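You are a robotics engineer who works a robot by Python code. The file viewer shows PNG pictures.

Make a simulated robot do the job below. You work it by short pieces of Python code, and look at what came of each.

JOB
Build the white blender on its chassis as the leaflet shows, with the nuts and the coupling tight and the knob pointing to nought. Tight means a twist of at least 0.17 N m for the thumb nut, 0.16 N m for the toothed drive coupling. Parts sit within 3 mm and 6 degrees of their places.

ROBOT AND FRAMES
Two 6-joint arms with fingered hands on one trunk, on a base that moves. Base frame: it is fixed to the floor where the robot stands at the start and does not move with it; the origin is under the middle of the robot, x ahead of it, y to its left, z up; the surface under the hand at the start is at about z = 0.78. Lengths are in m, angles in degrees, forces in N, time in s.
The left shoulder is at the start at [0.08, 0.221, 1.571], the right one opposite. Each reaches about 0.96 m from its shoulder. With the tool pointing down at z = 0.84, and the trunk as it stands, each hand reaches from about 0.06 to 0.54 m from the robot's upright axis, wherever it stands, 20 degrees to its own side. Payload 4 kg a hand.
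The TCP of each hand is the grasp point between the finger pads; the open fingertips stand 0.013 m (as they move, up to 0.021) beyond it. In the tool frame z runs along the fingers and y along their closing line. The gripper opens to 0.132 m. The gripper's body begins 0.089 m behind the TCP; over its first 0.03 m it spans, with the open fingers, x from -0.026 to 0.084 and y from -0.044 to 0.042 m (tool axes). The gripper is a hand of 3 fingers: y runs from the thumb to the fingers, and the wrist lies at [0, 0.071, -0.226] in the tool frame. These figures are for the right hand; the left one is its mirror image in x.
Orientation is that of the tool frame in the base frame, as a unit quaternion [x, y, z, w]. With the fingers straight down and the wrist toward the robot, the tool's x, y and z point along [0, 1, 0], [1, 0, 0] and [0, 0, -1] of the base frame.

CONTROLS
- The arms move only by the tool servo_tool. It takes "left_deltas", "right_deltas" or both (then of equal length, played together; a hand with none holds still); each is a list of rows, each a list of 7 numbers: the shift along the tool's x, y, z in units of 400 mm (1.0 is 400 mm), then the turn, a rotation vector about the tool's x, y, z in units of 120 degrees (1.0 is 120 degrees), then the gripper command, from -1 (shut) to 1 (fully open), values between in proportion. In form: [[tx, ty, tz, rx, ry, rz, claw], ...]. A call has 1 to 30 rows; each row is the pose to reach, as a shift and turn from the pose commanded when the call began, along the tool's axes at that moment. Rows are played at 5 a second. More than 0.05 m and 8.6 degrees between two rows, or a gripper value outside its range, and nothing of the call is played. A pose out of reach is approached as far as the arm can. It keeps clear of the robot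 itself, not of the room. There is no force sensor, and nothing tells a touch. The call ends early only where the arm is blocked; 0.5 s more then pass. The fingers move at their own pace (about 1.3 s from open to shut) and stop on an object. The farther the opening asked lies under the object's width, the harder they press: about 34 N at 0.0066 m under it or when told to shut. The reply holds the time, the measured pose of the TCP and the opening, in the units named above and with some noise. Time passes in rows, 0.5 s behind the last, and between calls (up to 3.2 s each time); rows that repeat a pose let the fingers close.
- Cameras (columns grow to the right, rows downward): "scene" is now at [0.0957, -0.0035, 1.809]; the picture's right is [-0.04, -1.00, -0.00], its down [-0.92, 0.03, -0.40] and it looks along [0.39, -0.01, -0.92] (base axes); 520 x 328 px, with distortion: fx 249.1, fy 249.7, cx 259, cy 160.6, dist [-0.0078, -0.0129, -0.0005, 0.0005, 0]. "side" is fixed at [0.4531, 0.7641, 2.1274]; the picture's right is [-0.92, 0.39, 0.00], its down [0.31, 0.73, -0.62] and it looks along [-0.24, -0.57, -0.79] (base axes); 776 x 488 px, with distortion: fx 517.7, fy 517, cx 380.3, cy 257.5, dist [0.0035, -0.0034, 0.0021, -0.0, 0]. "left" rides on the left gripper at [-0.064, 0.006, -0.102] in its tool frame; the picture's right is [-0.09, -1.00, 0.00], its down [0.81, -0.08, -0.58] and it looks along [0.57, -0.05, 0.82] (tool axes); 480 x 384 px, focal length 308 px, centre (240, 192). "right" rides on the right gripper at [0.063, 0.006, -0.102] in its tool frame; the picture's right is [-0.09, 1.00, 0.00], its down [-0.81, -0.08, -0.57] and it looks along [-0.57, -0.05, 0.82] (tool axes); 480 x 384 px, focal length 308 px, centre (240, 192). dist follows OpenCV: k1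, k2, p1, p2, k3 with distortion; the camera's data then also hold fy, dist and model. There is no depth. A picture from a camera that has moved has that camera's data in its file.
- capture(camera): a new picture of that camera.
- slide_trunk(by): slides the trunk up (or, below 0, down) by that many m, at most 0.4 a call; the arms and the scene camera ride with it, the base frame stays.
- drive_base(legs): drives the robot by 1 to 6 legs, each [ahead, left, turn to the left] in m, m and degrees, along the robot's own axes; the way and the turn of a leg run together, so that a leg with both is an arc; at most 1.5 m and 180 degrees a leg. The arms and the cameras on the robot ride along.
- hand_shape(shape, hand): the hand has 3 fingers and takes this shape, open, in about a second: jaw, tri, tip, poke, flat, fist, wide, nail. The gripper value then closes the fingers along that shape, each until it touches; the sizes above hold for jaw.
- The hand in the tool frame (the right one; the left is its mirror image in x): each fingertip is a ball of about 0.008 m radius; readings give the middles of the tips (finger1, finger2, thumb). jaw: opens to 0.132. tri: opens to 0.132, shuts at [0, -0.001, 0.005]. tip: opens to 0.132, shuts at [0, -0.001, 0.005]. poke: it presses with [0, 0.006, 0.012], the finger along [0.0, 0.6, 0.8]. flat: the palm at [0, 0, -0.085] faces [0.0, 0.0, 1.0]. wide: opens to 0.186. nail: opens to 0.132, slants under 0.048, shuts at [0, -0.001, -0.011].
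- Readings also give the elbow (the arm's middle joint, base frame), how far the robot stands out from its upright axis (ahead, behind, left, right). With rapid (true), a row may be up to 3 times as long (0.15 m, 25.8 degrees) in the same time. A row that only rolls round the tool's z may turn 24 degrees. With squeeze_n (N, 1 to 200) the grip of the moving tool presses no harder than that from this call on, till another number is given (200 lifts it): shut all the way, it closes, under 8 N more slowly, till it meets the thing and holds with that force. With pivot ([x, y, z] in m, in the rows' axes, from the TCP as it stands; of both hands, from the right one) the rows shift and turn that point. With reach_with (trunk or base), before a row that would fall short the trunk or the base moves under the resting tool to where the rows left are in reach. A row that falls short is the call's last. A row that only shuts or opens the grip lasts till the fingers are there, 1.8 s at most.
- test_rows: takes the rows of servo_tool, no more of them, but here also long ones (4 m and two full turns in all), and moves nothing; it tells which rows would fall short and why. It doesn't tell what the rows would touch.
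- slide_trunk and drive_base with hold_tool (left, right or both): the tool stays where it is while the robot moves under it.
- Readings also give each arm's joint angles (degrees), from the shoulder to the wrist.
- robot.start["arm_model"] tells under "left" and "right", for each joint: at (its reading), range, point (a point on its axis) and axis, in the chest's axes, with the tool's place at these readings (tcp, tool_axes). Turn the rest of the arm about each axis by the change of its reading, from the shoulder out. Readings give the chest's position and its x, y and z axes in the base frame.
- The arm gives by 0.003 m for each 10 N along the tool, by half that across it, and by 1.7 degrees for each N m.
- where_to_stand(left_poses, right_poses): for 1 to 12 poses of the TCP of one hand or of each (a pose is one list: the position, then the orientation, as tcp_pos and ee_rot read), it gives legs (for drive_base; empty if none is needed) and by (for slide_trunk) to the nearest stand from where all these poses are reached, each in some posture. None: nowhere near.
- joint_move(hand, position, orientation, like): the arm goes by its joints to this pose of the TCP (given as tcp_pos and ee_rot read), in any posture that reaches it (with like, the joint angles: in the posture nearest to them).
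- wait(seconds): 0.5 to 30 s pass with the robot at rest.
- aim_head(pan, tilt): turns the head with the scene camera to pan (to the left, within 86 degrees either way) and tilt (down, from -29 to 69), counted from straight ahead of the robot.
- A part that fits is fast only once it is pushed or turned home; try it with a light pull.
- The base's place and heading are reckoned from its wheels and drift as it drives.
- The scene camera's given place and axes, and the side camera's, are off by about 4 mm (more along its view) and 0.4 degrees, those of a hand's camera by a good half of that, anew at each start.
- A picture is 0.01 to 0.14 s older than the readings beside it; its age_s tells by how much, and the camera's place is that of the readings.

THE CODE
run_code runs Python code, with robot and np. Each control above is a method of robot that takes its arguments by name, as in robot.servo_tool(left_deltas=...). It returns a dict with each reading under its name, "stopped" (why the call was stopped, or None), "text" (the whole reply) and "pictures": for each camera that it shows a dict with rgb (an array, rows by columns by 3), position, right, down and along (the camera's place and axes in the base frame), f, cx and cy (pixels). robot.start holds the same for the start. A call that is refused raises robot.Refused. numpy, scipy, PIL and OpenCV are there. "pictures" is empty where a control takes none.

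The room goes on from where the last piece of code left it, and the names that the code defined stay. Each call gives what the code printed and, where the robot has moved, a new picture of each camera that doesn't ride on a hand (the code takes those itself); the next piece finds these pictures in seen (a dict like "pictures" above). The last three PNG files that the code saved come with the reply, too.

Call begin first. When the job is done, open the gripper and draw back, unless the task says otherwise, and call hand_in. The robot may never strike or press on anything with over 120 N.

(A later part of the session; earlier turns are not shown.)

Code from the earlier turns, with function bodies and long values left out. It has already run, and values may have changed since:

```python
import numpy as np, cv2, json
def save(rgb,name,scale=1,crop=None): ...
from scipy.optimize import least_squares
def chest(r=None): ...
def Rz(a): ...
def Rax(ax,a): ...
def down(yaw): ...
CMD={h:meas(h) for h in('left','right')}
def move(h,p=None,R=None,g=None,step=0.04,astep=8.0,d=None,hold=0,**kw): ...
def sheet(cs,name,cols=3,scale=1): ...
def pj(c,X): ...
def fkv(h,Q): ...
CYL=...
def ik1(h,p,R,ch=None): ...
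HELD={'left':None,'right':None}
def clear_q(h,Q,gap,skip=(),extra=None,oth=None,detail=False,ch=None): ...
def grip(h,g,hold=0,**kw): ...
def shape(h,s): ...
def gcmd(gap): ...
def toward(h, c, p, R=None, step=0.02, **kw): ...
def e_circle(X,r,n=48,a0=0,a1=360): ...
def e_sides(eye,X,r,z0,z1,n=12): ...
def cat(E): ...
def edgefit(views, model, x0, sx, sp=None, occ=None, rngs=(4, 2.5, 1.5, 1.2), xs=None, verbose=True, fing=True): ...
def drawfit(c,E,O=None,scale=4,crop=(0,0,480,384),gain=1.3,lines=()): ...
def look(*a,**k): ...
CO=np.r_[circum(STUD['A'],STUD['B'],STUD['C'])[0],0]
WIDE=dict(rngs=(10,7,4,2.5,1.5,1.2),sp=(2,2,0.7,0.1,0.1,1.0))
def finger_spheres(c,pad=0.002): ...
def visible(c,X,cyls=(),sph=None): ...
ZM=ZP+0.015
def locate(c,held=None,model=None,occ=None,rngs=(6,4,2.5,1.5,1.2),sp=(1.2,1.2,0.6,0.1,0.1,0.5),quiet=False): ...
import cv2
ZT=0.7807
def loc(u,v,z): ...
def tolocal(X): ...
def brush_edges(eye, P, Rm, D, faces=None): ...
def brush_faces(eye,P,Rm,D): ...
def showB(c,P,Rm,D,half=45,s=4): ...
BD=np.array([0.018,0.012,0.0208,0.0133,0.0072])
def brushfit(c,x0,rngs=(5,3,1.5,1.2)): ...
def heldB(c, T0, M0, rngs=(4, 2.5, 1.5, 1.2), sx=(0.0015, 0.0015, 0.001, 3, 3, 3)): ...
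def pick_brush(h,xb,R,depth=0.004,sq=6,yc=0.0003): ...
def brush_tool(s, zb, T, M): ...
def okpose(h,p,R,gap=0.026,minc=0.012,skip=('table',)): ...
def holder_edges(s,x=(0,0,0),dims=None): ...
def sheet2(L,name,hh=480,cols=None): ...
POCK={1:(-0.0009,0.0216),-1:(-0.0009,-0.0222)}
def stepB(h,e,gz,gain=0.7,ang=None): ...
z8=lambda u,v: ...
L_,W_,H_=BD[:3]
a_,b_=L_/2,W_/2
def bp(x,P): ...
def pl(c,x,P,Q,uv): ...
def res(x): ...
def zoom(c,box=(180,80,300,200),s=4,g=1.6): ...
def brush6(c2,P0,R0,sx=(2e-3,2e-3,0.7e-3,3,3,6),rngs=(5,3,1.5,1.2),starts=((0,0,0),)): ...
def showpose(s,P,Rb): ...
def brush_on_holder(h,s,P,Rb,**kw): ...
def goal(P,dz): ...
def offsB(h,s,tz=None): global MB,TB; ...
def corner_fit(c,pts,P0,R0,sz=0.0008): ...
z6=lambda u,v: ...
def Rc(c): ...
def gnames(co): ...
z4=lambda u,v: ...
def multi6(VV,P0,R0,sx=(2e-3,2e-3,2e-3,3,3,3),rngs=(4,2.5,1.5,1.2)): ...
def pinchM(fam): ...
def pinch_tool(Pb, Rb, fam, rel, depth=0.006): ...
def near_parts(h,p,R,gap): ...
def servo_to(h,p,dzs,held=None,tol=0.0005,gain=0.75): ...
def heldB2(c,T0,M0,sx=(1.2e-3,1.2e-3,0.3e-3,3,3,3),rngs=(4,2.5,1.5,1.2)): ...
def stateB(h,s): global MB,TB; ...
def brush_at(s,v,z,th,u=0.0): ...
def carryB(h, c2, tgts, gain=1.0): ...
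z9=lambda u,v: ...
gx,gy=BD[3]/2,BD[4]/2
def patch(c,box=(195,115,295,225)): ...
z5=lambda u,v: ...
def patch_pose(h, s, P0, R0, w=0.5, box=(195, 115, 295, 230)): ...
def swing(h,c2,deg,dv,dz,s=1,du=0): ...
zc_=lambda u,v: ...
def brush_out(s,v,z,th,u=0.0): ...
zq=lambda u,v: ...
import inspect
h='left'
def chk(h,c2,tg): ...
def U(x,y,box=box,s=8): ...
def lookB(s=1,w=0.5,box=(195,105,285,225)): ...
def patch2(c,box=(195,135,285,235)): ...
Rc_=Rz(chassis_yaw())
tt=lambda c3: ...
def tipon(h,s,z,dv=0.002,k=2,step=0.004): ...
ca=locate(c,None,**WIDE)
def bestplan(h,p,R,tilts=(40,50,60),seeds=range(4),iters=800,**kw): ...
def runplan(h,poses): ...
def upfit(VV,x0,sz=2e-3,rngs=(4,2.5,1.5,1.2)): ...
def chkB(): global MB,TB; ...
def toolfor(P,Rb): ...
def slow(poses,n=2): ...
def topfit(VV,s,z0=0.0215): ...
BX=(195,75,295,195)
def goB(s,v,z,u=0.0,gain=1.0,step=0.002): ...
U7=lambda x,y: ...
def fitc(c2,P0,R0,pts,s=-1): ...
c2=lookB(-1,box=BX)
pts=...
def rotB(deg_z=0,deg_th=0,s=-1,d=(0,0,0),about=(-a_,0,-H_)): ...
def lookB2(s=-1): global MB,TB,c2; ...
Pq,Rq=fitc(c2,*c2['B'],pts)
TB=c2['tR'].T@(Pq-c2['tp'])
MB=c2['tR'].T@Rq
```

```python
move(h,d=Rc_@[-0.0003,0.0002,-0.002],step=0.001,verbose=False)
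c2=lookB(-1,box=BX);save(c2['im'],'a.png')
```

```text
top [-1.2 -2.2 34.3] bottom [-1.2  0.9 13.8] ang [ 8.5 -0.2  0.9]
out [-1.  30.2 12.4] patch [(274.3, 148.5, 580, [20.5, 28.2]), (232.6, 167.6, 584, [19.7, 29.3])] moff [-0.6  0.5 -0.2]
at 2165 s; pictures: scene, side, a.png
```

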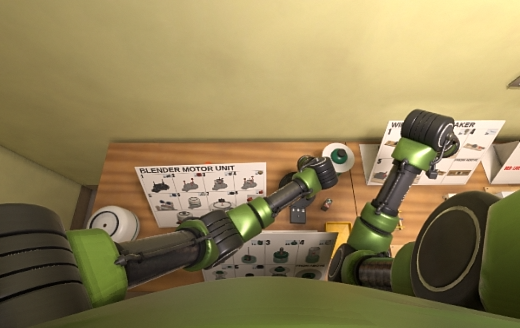

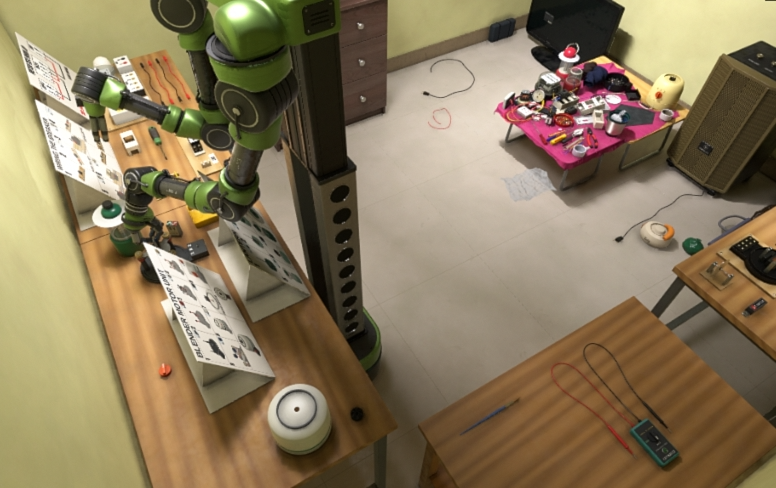

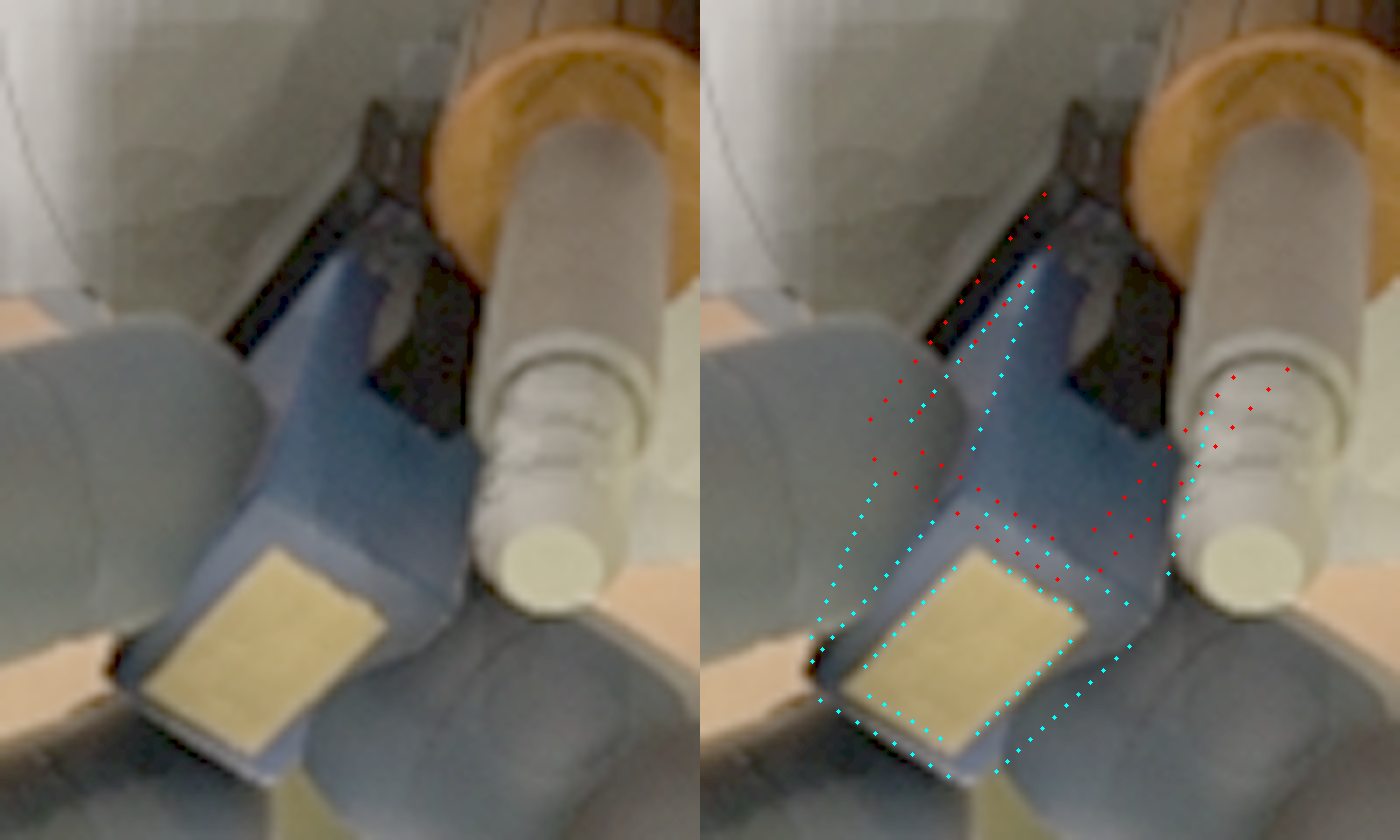

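```python
p,R=CMD[h];q0,_=ik1(h,p,R)
for d in ([1,0,0],[0,1,0],[0,0,-1],[0,0,-3],[0,-2,1],[0,-2.2,0],[.8,-.3,0],[-.9,.9,0],[-.3,.2,-2],[.7,.3,-5.5]):
    print(d,np.round(ik1(h,p+Rc_@np.array(d)*1e-3,R)[0]-q0,3))
cp,cR=chest()
for j in (0,1,3,4,5,6):
    q=q0.copy();q[j]+=0.1;print(j,np.round(Rc_.T@cR@(fkv(h,q[None])[0][0]-fkv(h,q0[None])[0][0])*1000,2))
```

```text
[1, 0, 0] [ 0.095  0.112  0.    -0.164  0.003  0.095 -0.053]
[0, 1, 0] [ 0.07  -0.151  0.     0.22   0.02  -0.02  -0.1  ]
[0, 0, -1] [-0.     0.048  0.    -0.242 -0.033  0.163  0.111]
[0, 0, -3] [-0.001  0.147  0.    -0.731 -0.101  0.489  0.334]
[0, -2, 1] [-0.139  0.256  0.    -0.202 -0.008 -0.12   0.09 ]
[0, -2.2, 0] [-0.153  0.334  0.    -0.489 -0.045  0.047  0.221]
[0.8, -0.3, 0] [ 0.055  0.135  0.    -0.197 -0.004  0.082 -0.012]
[-0.9, 0.9, 0] [-0.023 -0.236  0.     0.344  0.016 -0.103 -0.042]
[-0.3, 0.2, -2] [-0.015  0.033  0.    -0.392 -0.064  0.293  0.218]
[0.7, 0.3, -5.5] [ 0.086  0.308  0.    -1.399 -0.182  0.961  0.55 ]
0 [0.7  0.59 0.  ]
1 [ 0.68 -0.93  0.92]
3 [ 0.32 -0.44  0.65]
4 [-0.32 -0.22 -0.06]
5 [ 0.17 -0.34  0.05]
6 [ 0.08 -0.14  0.02]
at 2165 s; pictures: none, as the robot has not moved
```

```python
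def outerB(s=-1): Pq,Rq=c2['B'];return (tolocal(Pq+Rq@[-a_,0,-H_])-[POCK[s][0],0,ZM])*[1,s,1]*1000
for i in range(4):
    e=outerB();du,dv=0.15-e[0],30.3-e[1]
    if abs(du)<0.4 and abs(dv)<0.45: break
    move(h,d=Rc_@[0.6*du*1e-3,-0.6*dv*1e-3,-0.0002],verbose=False);c2=lookB(-1,box=BX)
save(c2['im'],'a.png')
```

```text
top [ 0.4 -2.5 32.9] bottom [ 0.5  0.6 12.4] ang [ 8.5 -0.2  1. ]
out [ 0.6 30.5 11. ] patch [(272.8, 148.5, 647, [23.1, 28.2]), (232.6, 167.6, 583, [19.7, 29.2])] moff [-0.4  0.3 -0.1]
top [ 0.1 -2.3 33.3] bottom [ 0.1  0.8 12.7] ang [ 8.5 -0.1  1.1]
out [ 0.3 30.3 11.4] patch [(272.7, 148.6, 647, [23.4, 27.8]), (232.7, 167.6, 579, [19.7, 29.1])] moff [-0.5  0.3  0. ]
at 2166 s; pictures: scene, side, a.png
```

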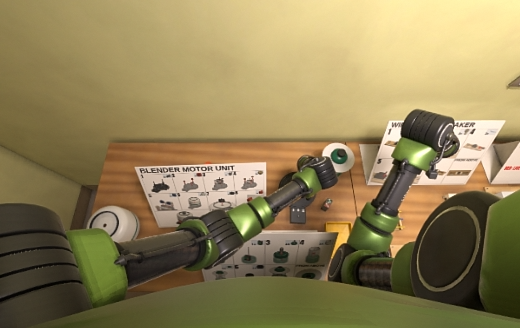

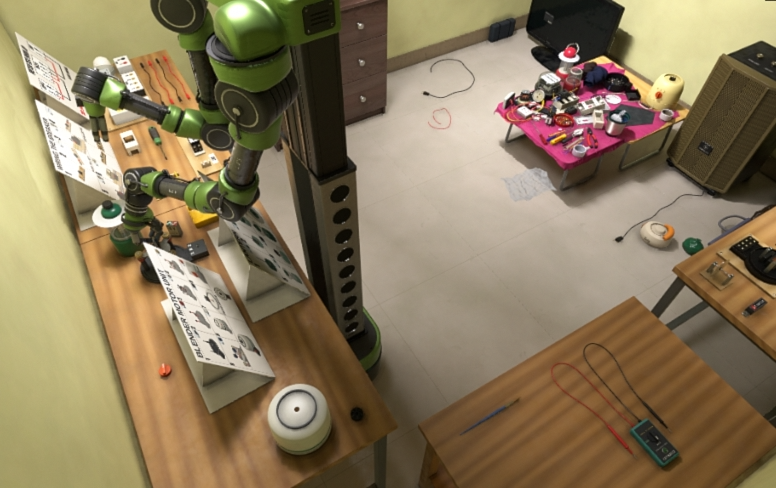

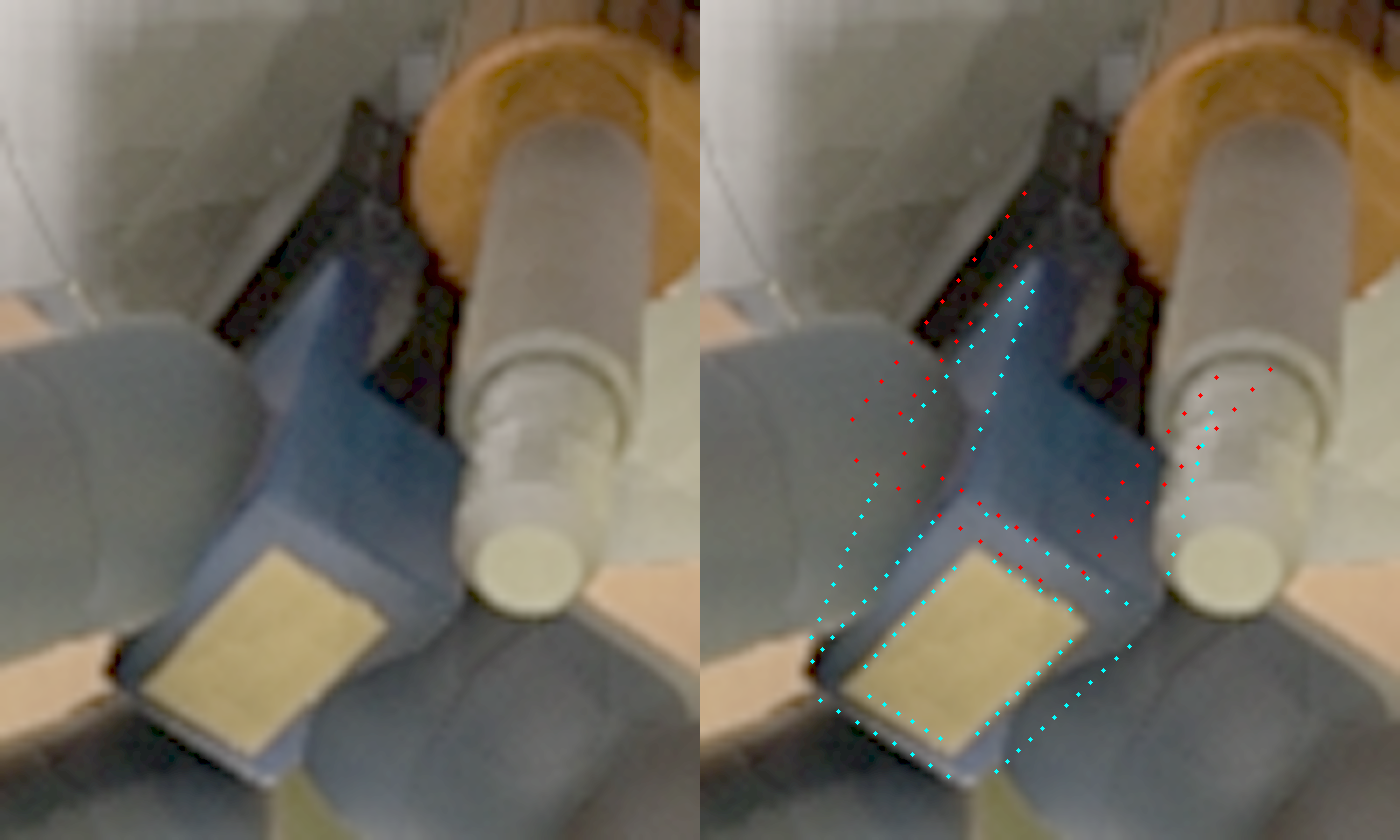

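```python
def pc(c): 
    o=[x for x in patch2(c) if 215<x[0]<250 and 150<x[1]<185];return np.array(o[0][:2]) if o else np.array([0,0])
p0_=pc(c2['raw']);L=[]
for i in range(4):
    move(h,d=(0,0,-0.0015),step=0.00075,verbose=False);c2=lookB(-1,box=BX);L.append(c2['im'][:,:700])
    if np.linalg.norm(pc(c2['raw'])-p0_)>0.8: break
sheet(L,'a.png',2,0.8)
```

```text
top [-1.2 -2.9 32.3] bottom [-1.1  0.1 11.8] ang [ 8.5 -0.3  0.9]
out [-0.9 31.  10.4] patch [(274.2, 149.4, 615, [20.6, 29.4]), (232.5, 167.3, 550, [19.4, 28.1])] moff [-0.5  0.4 -0.1]
top [-1.1 -2.9 30.5] bottom [-1.1  0.2  9.9] ang [ 8.5 -0.3  0.9]
out [-0.9 30.9  8.6] patch [(273.8, 151.2, 700, [20.8, 33.0]), (232.2, 167.3, 546, [19.5, 27.6]), (238.9, 197.5, 254, [14.6, 20.9]), (212.2, 220.7, 274, [17.0, 24.7])] moff [-0.5  0.4 -0.2]
top [-1.3 -2.8 28.6] bottom [-1.2  0.3  8.1] ang [ 8.5 -0.3  1. ]
out [-1.  30.8  6.7] patch [(232.1, 167.4, 546, [19.5, 27.6]), (242.0, 199.8, 329, [14.5, 31.2])] moff [-0.6  0.4 -0.2]
top [-0.3 -3.3 27.9] bottom [-0.3 -0.2  7.3] ang [ 8.5 -0.3  0.9]
out [-0.1 31.3  6. ] patch [(238.5, 154.6, 606, [19.4, 31.1])] moff [-0.3  0.3  0.1]
at 2172 s; pictures: scene, side, a.png
```

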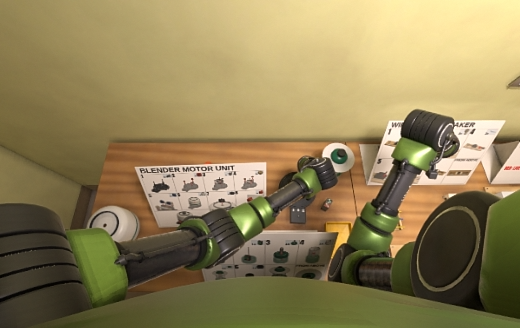

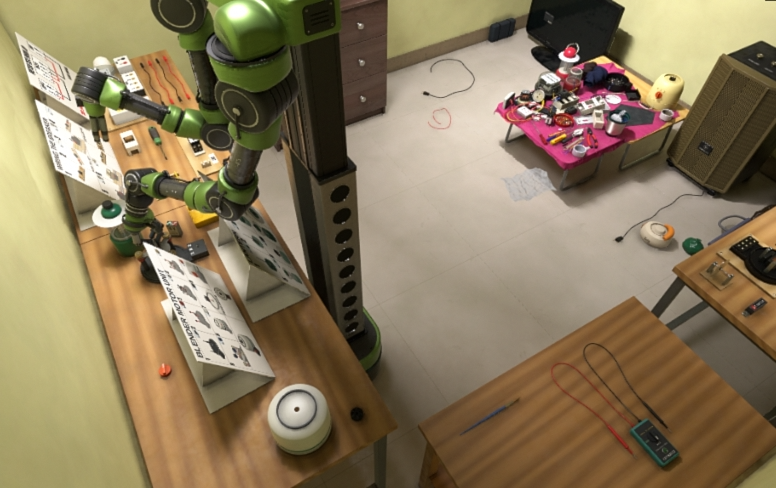

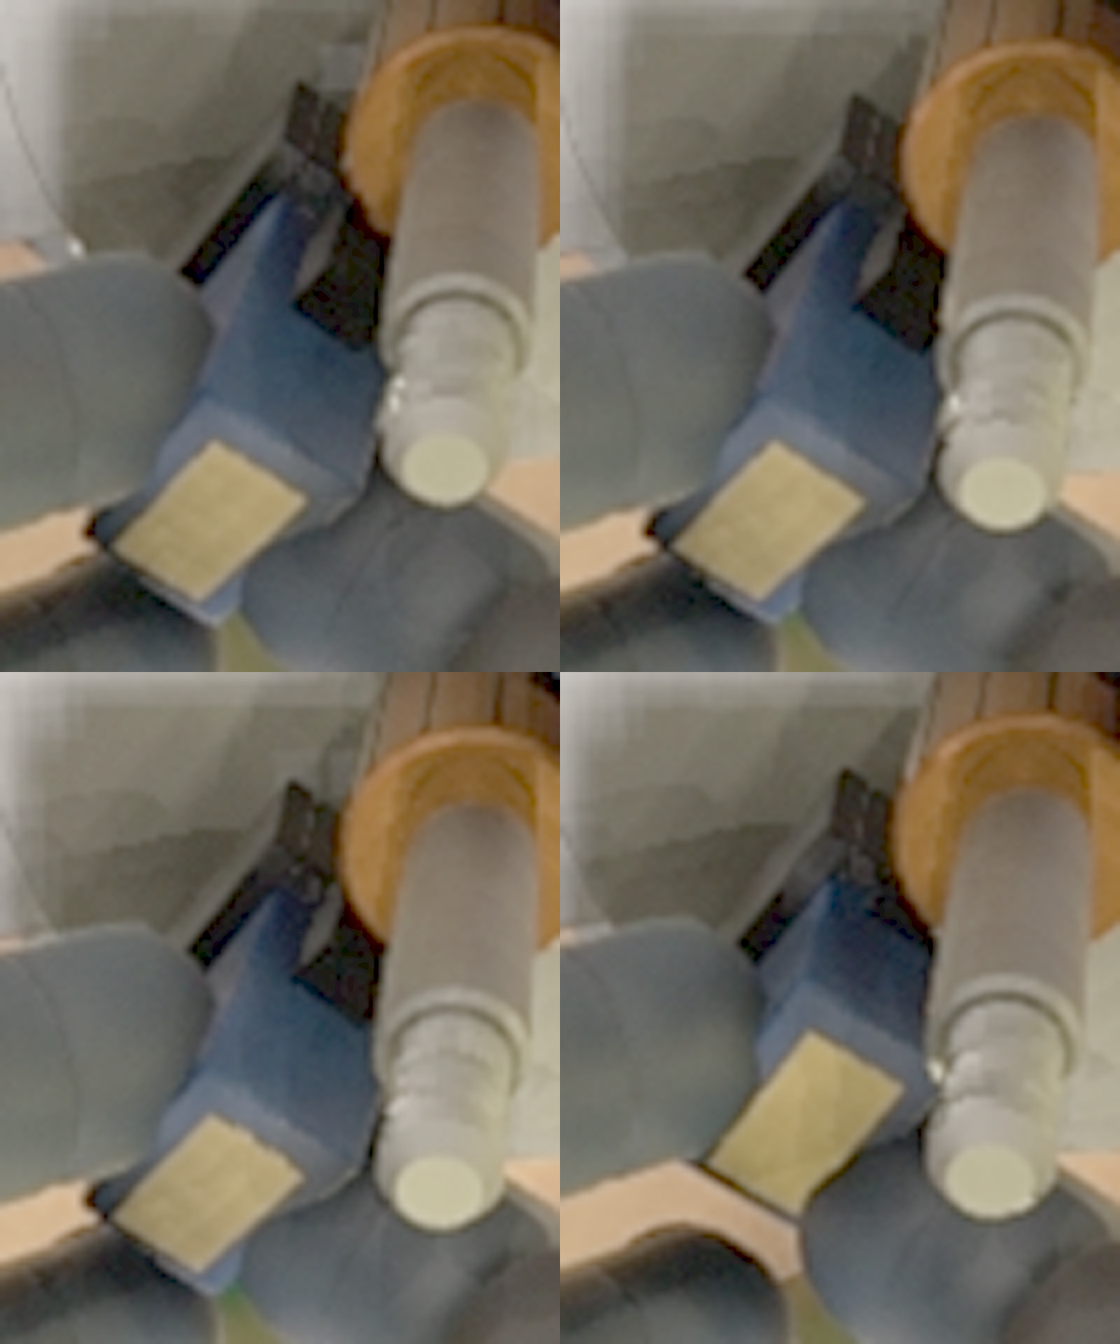

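```python
r=grip(h,gcmd(0.016),hold=2,squeeze_n=200);HELD[h]=None
move(h,d=Rc_@[0,-0.001,0.014],step=0.004,verbose=False)
c=look(h,w=0.5);cb=locate(c,None,**WIDE);x=topfit([cb],-1,0.0225);x=topfit([ca,cb],-1,0.0225)
save(c['rgb'],'b.png',2)
top=loc(POCK[-1][0],POCK[-1][1],ZM+0.0225)
for yw in (200,215,230):
  for gap in (0.016,0.03):
    R=down(yw);p=top+Rc_@[0,-0.002,0]+[0,0,0.008]-R@[0,-0.008-gap/2,0.004];q,m=ik1(h,p,R)
    print(yw,gap,round(float(m)),clear_q(h,q[None],gap,('table',)+tuple(CYL),detail=True),round(float(near_parts(h,p,R,gap)),4))
```

```text
[n 154 mad 0.24 d [-0.4  1.4  0.3] 0.4 m [-0.1 -0.  -0.6]]top [-0.3  0.8 22.5] bottom [-0.7  0.8  1.7] ang [-0.1  1.1  2.2]
top [-0.3  1.3 22.4] bottom [-0.7 -0.4  1.7] ang [-4.7  1.1  1.3]
200 0.016 42 (0.072, 'fixed', (0, 42)) 0.0012
200 0.03 41 (0.067, 'fixed', (0, 31)) 0.0012
215 0.016 34 (0.072, 'fixed', (0, 27)) 0.0011
215 0.03 33 (0.073, 'fixed', (0, 27)) 0.0012
230 0.016 27 (0.068, 'fixed', (0, 27)) 0.0013
230 0.03 26 (0.068, 'fixed', (0, 27)) 0.0011
at 2175 s; pictures: scene, side, b.png
```

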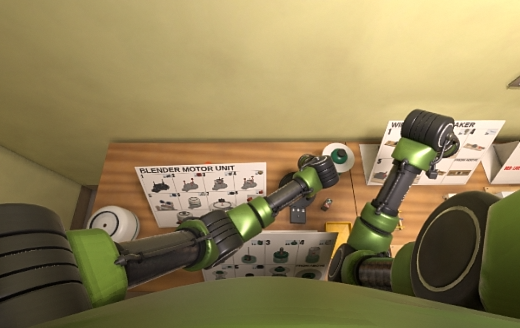

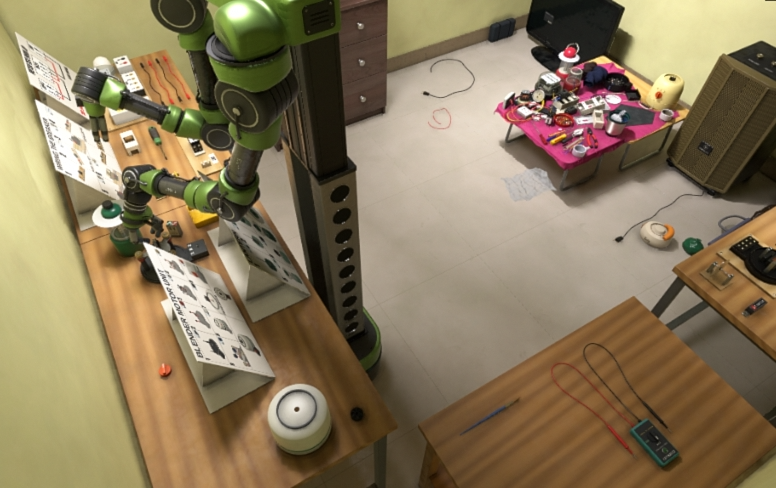

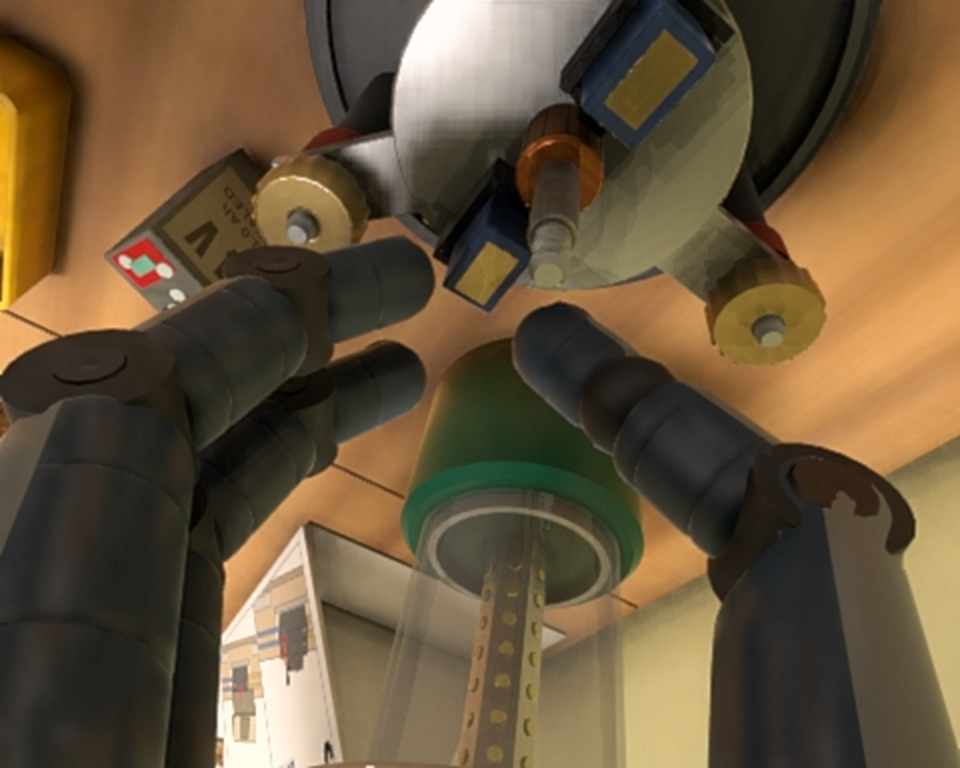

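```python
R=down(200);p=top+Rc_@[0,-0.002,0]+[0,0,0.008+0.008]-R@[0,-0.016,0.004]
move(h,d=(0,0,0.004),verbose=False);c=look(h);cb=locate(c,None,**WIDE)
toward(h,cb,p,R,step=0.005)
tipon(h,-1,0.0225+0.009+0.003)
tt=lambda c3,s=-1:np.round((tolocal(c3['tp']+c3['tR']@c3['tips'][2])-np.r_[POCK[s],ZM])*1000,1)
L=[]
for dz in (-0.002,-0.002,-0.002):
    move(h,d=(0,0,dz),step=0.001,verbose=False)
    c=look(h,w=0.5);c3=locate(c,None,quiet=True,**WIDE);print(dz,tt(c3),np.round(c['tips'][2]*1000,1),np.round((c['tp']-CMD[h][0])*1000,1));L.append(zoom(c,(200,90,340,210),3,1.8))
move(h,d=(0,0,0.03),step=0.006,verbose=False)
c=look(h,w=0.5);cb=locate(c,None,**WIDE);x=topfit([cb],-1,0.0225);L.append(zoom(c,(200,60,340,180),3,1.8))
sheet(L,'a.png',2)
```

```text
[n 163 mad 0.22 d [-0.2  0.9  0.4] 0.3 m [-0.1 -0.1 -0.7]]tip [ 0.1 -2.3 37.6] -> d [-0.1  0.2 -3.1]
-0.002 [-0.7 -2.  32.7] [ -0.5 -16.8   4.2] [-0.4  1.4 -1.2]
-0.002 [ 0.3 -3.1 32.3] [  0.7 -16.5   4.1] [0.6 1.6 0.4]
-0.002 [ 0.2 -2.6 31.9] [ -0.1 -16.5   4.5] [0.7 0.8 2.3]
[n 183 mad 0.21 d [ 0.1  1.2 -0.4] 0.3 m [-0.3  0.  -0. ]]top [-0.6 -0.4 23.8] bottom [-0.6 -0.8  3. ] ang [-1.1  0.2  1.9]
at 2186 s; pictures: scene, side, a.png
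```

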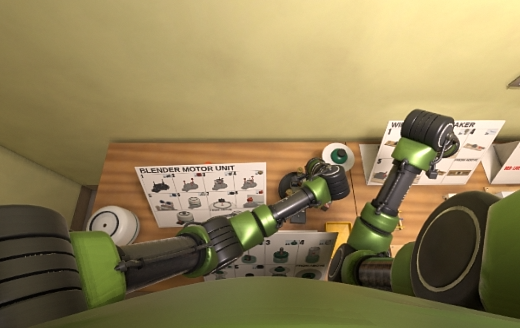

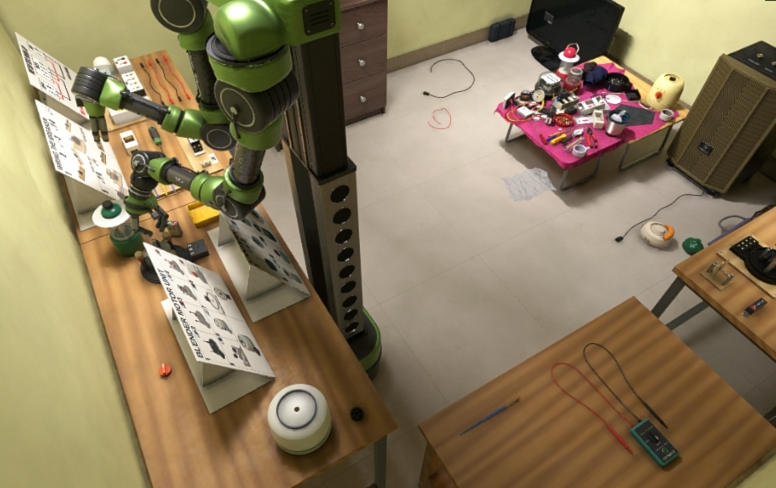

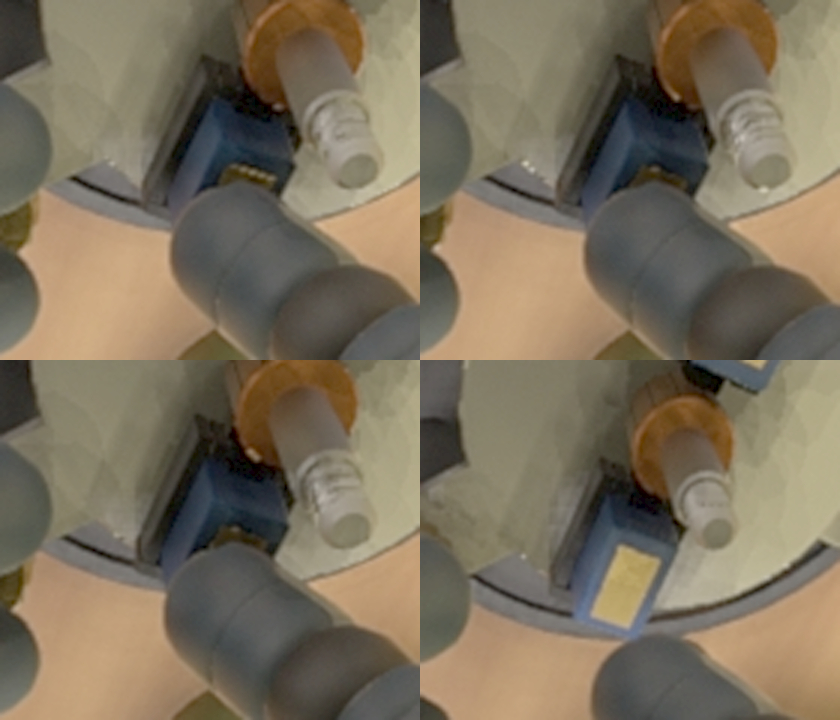

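```python
u,v=pj(c3,np.r_[CO[:2],0.901]).astype(int)
A=[zoom(c3['raw'],(u-22,v-25,u+22,v+25),14,1.0)]
u,v=pj(c2,np.r_[CO[:2],0.901]).astype(int);A.append(zoom(c2['raw'],(u-22,v-25,u+22,v+25),14,1.0))
save(np.hstack(A),'a.png')
print(CYL)
move(h,d=(0,0,0.03),step=0.015,verbose=False)
for yw in range(0,360,30):
    R=down(yw);p=np.array([0.442,0.244,0.95]);q,m=ik1(h,p,R);print(yw,round(float(m)),clear_q(h,q[None],0.132,(),detail=True),np.round(q))
```

```text
{'shell': ((0.45, 0.231), 0.076, 0.895), 'chassis': ((np.float64(0.6988577994146985), np.float64(-0.45017331102889296)), 0.068, 0.878), 'box': ((np.float64(0.5843474469667914), np.float64(-0.45993670780202567)), 0.04, 0.82), 'batt': ((0.65, -0.563), 0.025, 0.85), 'tray': ((0.544, -0.625), 0.06, 0.81), 'shaft': ((np.float64(0.6988577994146985), np.float64(-0.45017331102889296)), 0.0045, 0.907)}
0 2 (0.041, 'shell', (0, 0)) [  52.    2.    0.   94.  -38. -113.  -71.]
30 -12 (0.041, 'shell', (0, 0)) [  55.    6.    0.   89.  -27. -127.  -44.]
60 -19 (0.041, 'shell', (0, 0)) [  60.    8.    0.   87.   -8. -134.  -12.]
90 -18 (0.042, 'shell', (0, 9)) [  65.    8.    0.   87.   14. -133.   23.]
120 -8 (0.042, 'shell', (0, 9)) [  69.    5.    0.   91.   31. -123.   53.]
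150 7 (0.042, 'shell', (0, 9)) [  72.    0.    0.   96.   39. -108.   78.]
180 25 (0.042, 'shell', (0, 0)) [ 73.  -5.   0. 102.  39. -90. 101.]
210 37 (0.041, 'shell', (0, 0)) [ 70. -10.   0. 107.  31. -71. 128.]
240 7 (0.041, 'shell', (0, 0)) [ 64. -13.   0. 109.  10. -57. 165.]
270 20 (0.041, 'shell', (0, 9)) [  57.  -13.    0.  109.  -18.  -60. -152.]
300 39 (0.041, 'shell', (0, 9)) [  52.   -9.    0.  106.  -35.  -76. -119.]
330 19 (0.041, 'shell', (0, 9)) [ 50.  -3.   0. 100. -40. -96. -94.]
at 2187 s; pictures: scene, side, a.png
```

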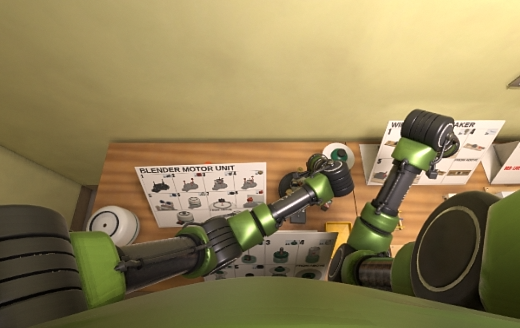

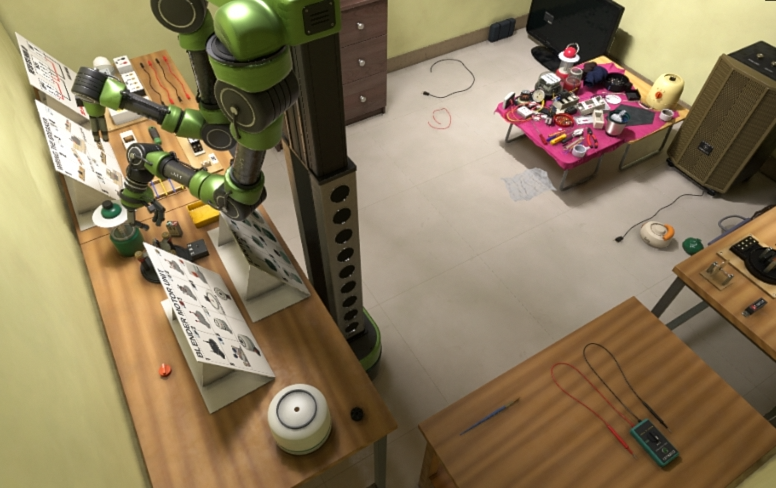

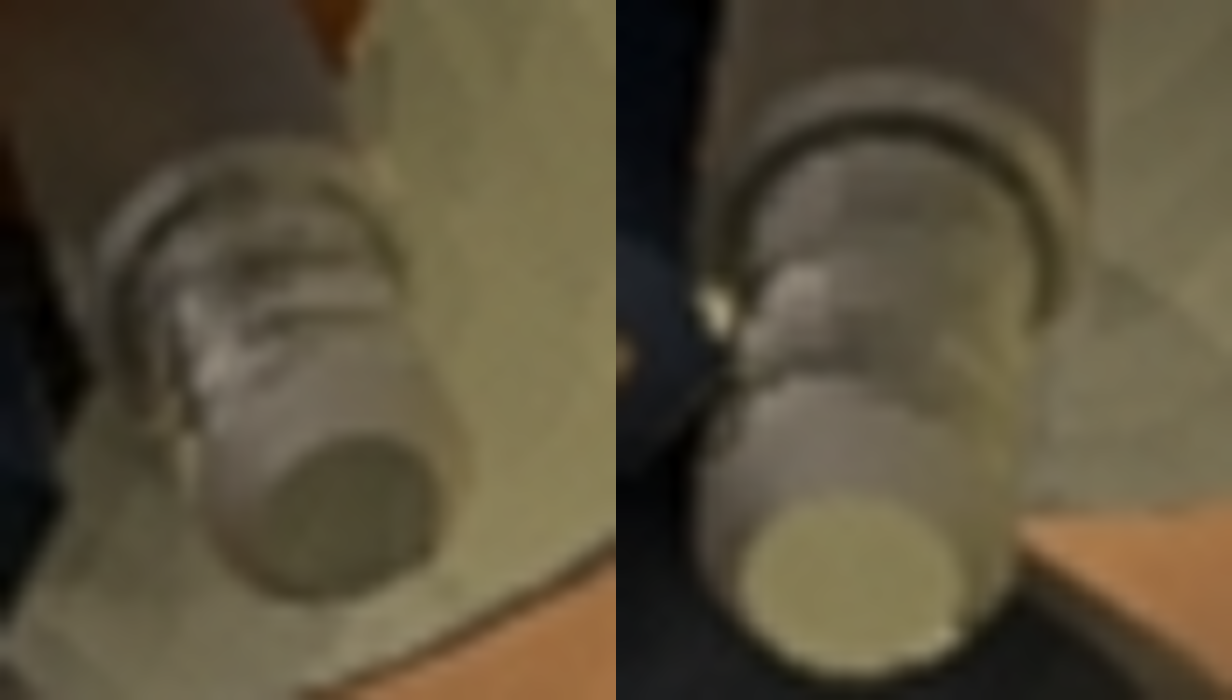

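```python
VS=[ca,cb,c2,c3]
def shm(x,c): return [e_circle(np.r_[x[:2],x[2]],x[3],20),e_circle(np.r_[x[:2],x[4]],x[5],24)]+e_sides(c['position'],x[:2],x[5],0.880,x[4]-0.002,10)
x,cs,O,sd=edgefit(VS,shm,np.r_[CO[:2],0.907,0.002,0.8975,0.004],[1e-3,1e-3,2e-3,3e-4,2e-3,2e-4],rngs=(4,2.5,1.5,1.2));SH=x;print(np.round(x,4),np.round((tolocal(x[:3]))*1000,1))
L=[]
for cc in VS:
    u,v=pj(cc,np.r_[CO[:2],0.899]).astype(int);L.append(drawfit(cc,shm(x,cc),None,6,(u-25,v-30,u+25,v+30)))
sheet(L,'a.png',4)
grip(h,gcmd(0.06),hold=0)
poses=bestplan(h,np.array([0.442,0.244,0.98]),down(200),tilts=(45,60),seeds=range(2),iters=600)
runplan(h,poses);c=look(h,w=0.5);save(c['rgb'],'b.png',2)
```

```text
edges 204 mad px 0.27 dpose 
[ 0.6858 -0.4392  0.9091  0.0021  0.898   0.004 ] [ -1.1  -0.4 909.1]
plan left: 53 rows, clear (0.023, 'arm', (0, 31)) goal q [ 71.  -9.   0. 110.  34. -81. 121.] max tilt 44
at 2203 s; pictures: scene, side, a.png, b.png
```

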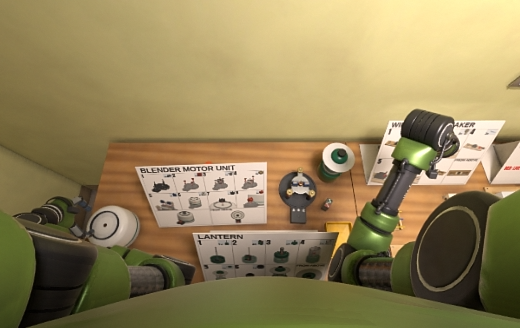

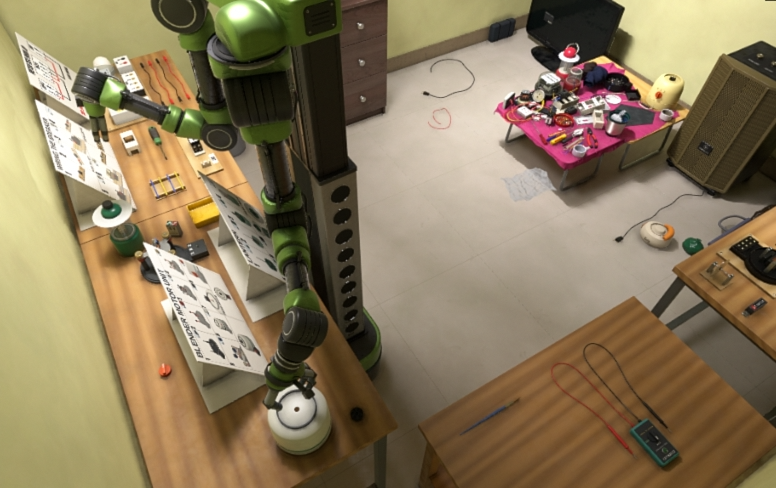

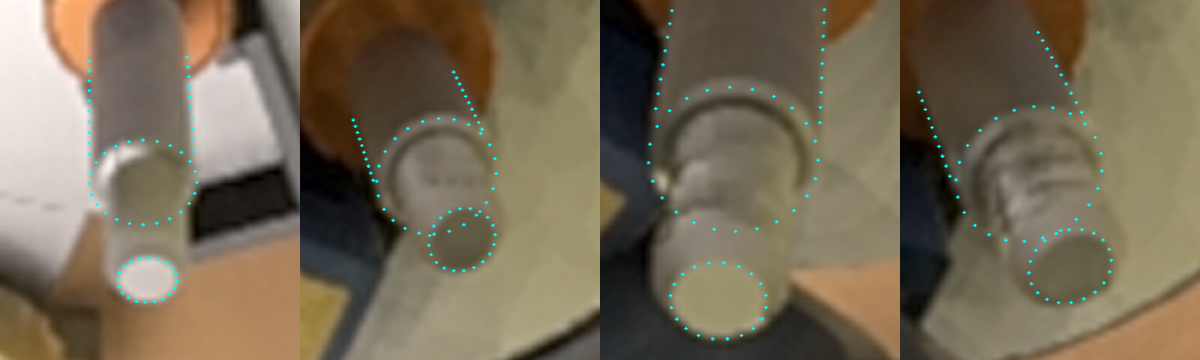

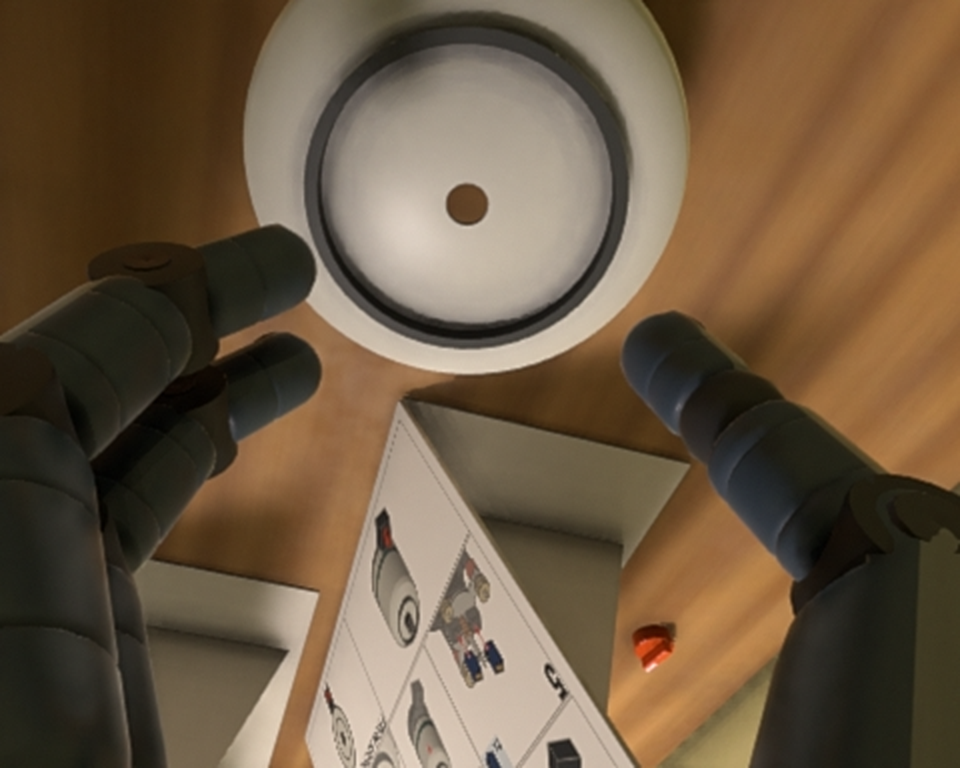

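```python
V=[c]
R=down(200)
for p in (np.array([0.442,0.244,0.96])-R[:,0]*0.07,np.array([0.442,0.244,0.93])-R[:,0]*0.12,):
    print(okpose(h,p,R,0.06,0.02,()))
    if okpose(h,p,R,0.06,0.02,()):
        move(h,p,R,step=0.02,verbose=False);V.append(look(h,w=0.5))
sheet(V[1:],'a.png',2,1.6)
```

```text
True
True
at 2207 s; pictures: scene, side, a.png
```

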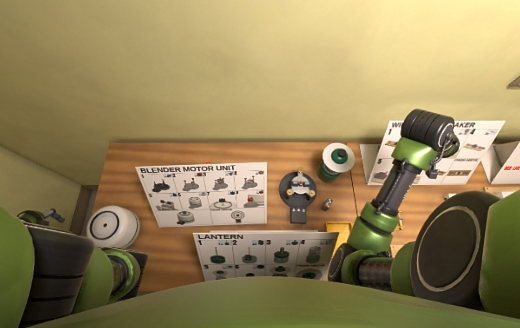

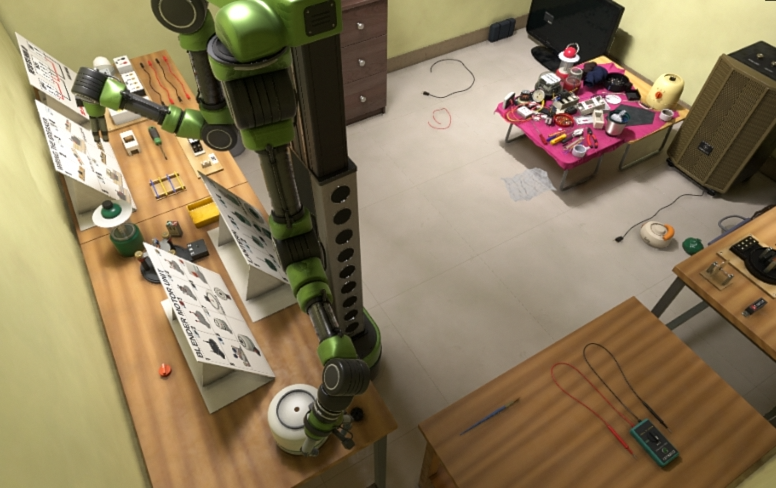

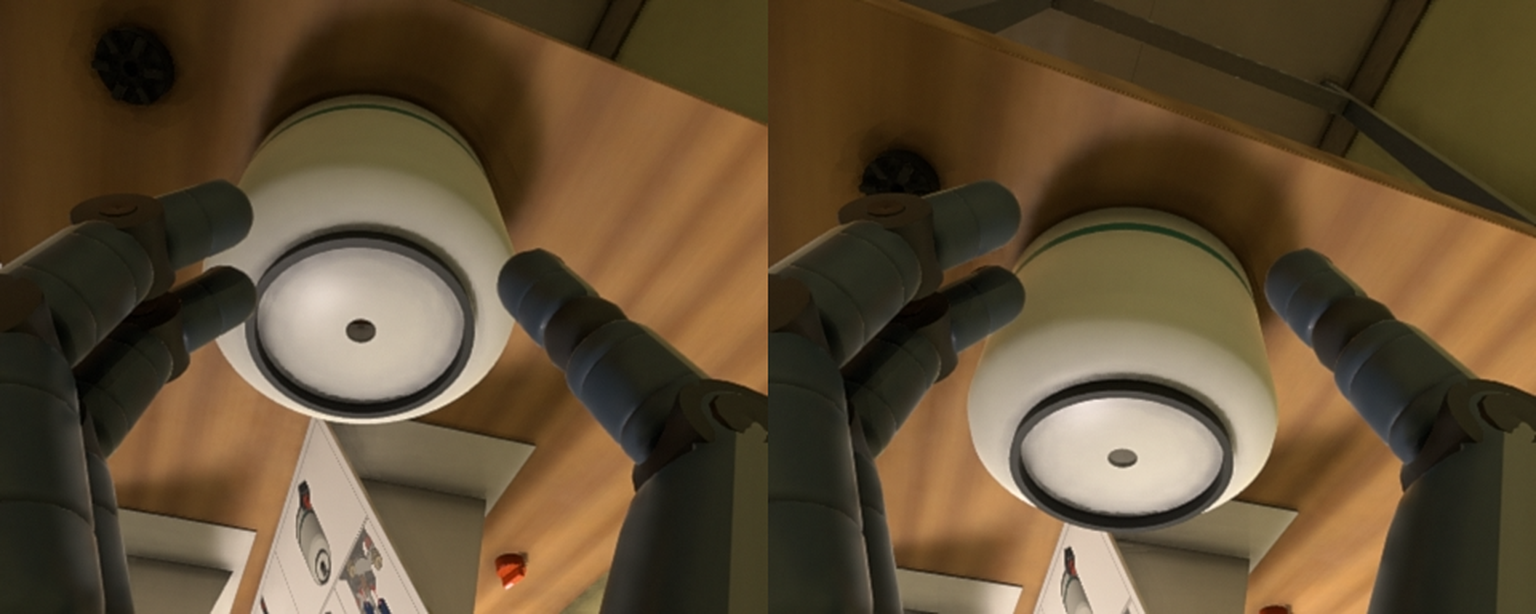

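```python
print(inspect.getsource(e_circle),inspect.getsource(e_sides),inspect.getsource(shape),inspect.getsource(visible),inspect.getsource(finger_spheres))
def tri(cs,uvs):
    f=lambda X:np.concatenate([pj(c,X)-np.array(uv) for c,uv in zip(cs,uvs)]);s=least_squares(f,np.array([0.44,0.24,0.88]));return s.x,s.cost
X,cost=tri(V,[(467/2,204/2),(361/1.6,331/1.6),((1122-768)/1.6,458/1.6)]);print(X,cost)
def shellm(x,c):
    o=x[:2];return [e_circle(np.r_[o,x[2]],x[3],24),e_circle(np.r_[o,x[4]],x[5],100),e_circle(np.r_[o,x[4]],x[6],100)]
x,cs,O,sd=edgefit(V,shellm,np.r_[X,0.007,X[2]+0.005,0.051,0.047],[1e-3,1e-3,1e-3,1e-3,2e-3,3e-3,3e-3],rngs=(6,4,2.5,1.5,1.2));print(np.round(x,4));SX=x
sheet([drawfit(cc,shellm(x,cc)+[e_circle(np.r_[x[:2],ZT],0.075,100)],None,2,(100,0,380,340)) for cc in V],'a.png',3)
```

```text
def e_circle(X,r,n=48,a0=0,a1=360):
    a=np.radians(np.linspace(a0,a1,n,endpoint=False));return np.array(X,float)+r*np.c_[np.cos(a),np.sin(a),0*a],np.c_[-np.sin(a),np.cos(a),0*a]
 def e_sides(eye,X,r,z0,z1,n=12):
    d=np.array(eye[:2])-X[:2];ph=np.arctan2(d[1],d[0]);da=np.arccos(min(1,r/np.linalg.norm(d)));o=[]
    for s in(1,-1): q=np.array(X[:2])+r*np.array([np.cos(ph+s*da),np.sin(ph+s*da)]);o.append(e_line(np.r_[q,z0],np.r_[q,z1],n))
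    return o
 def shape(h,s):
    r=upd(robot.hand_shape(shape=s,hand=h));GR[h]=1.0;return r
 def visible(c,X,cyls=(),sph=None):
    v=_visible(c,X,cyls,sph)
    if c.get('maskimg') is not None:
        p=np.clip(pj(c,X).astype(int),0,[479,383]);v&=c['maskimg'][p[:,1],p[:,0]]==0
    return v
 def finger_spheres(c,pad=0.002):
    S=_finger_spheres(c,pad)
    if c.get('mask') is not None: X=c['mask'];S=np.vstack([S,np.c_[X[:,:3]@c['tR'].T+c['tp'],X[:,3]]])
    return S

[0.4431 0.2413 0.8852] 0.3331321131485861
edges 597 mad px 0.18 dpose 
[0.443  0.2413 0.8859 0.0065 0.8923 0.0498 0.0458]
at 2207 s; pictures: a.png
```

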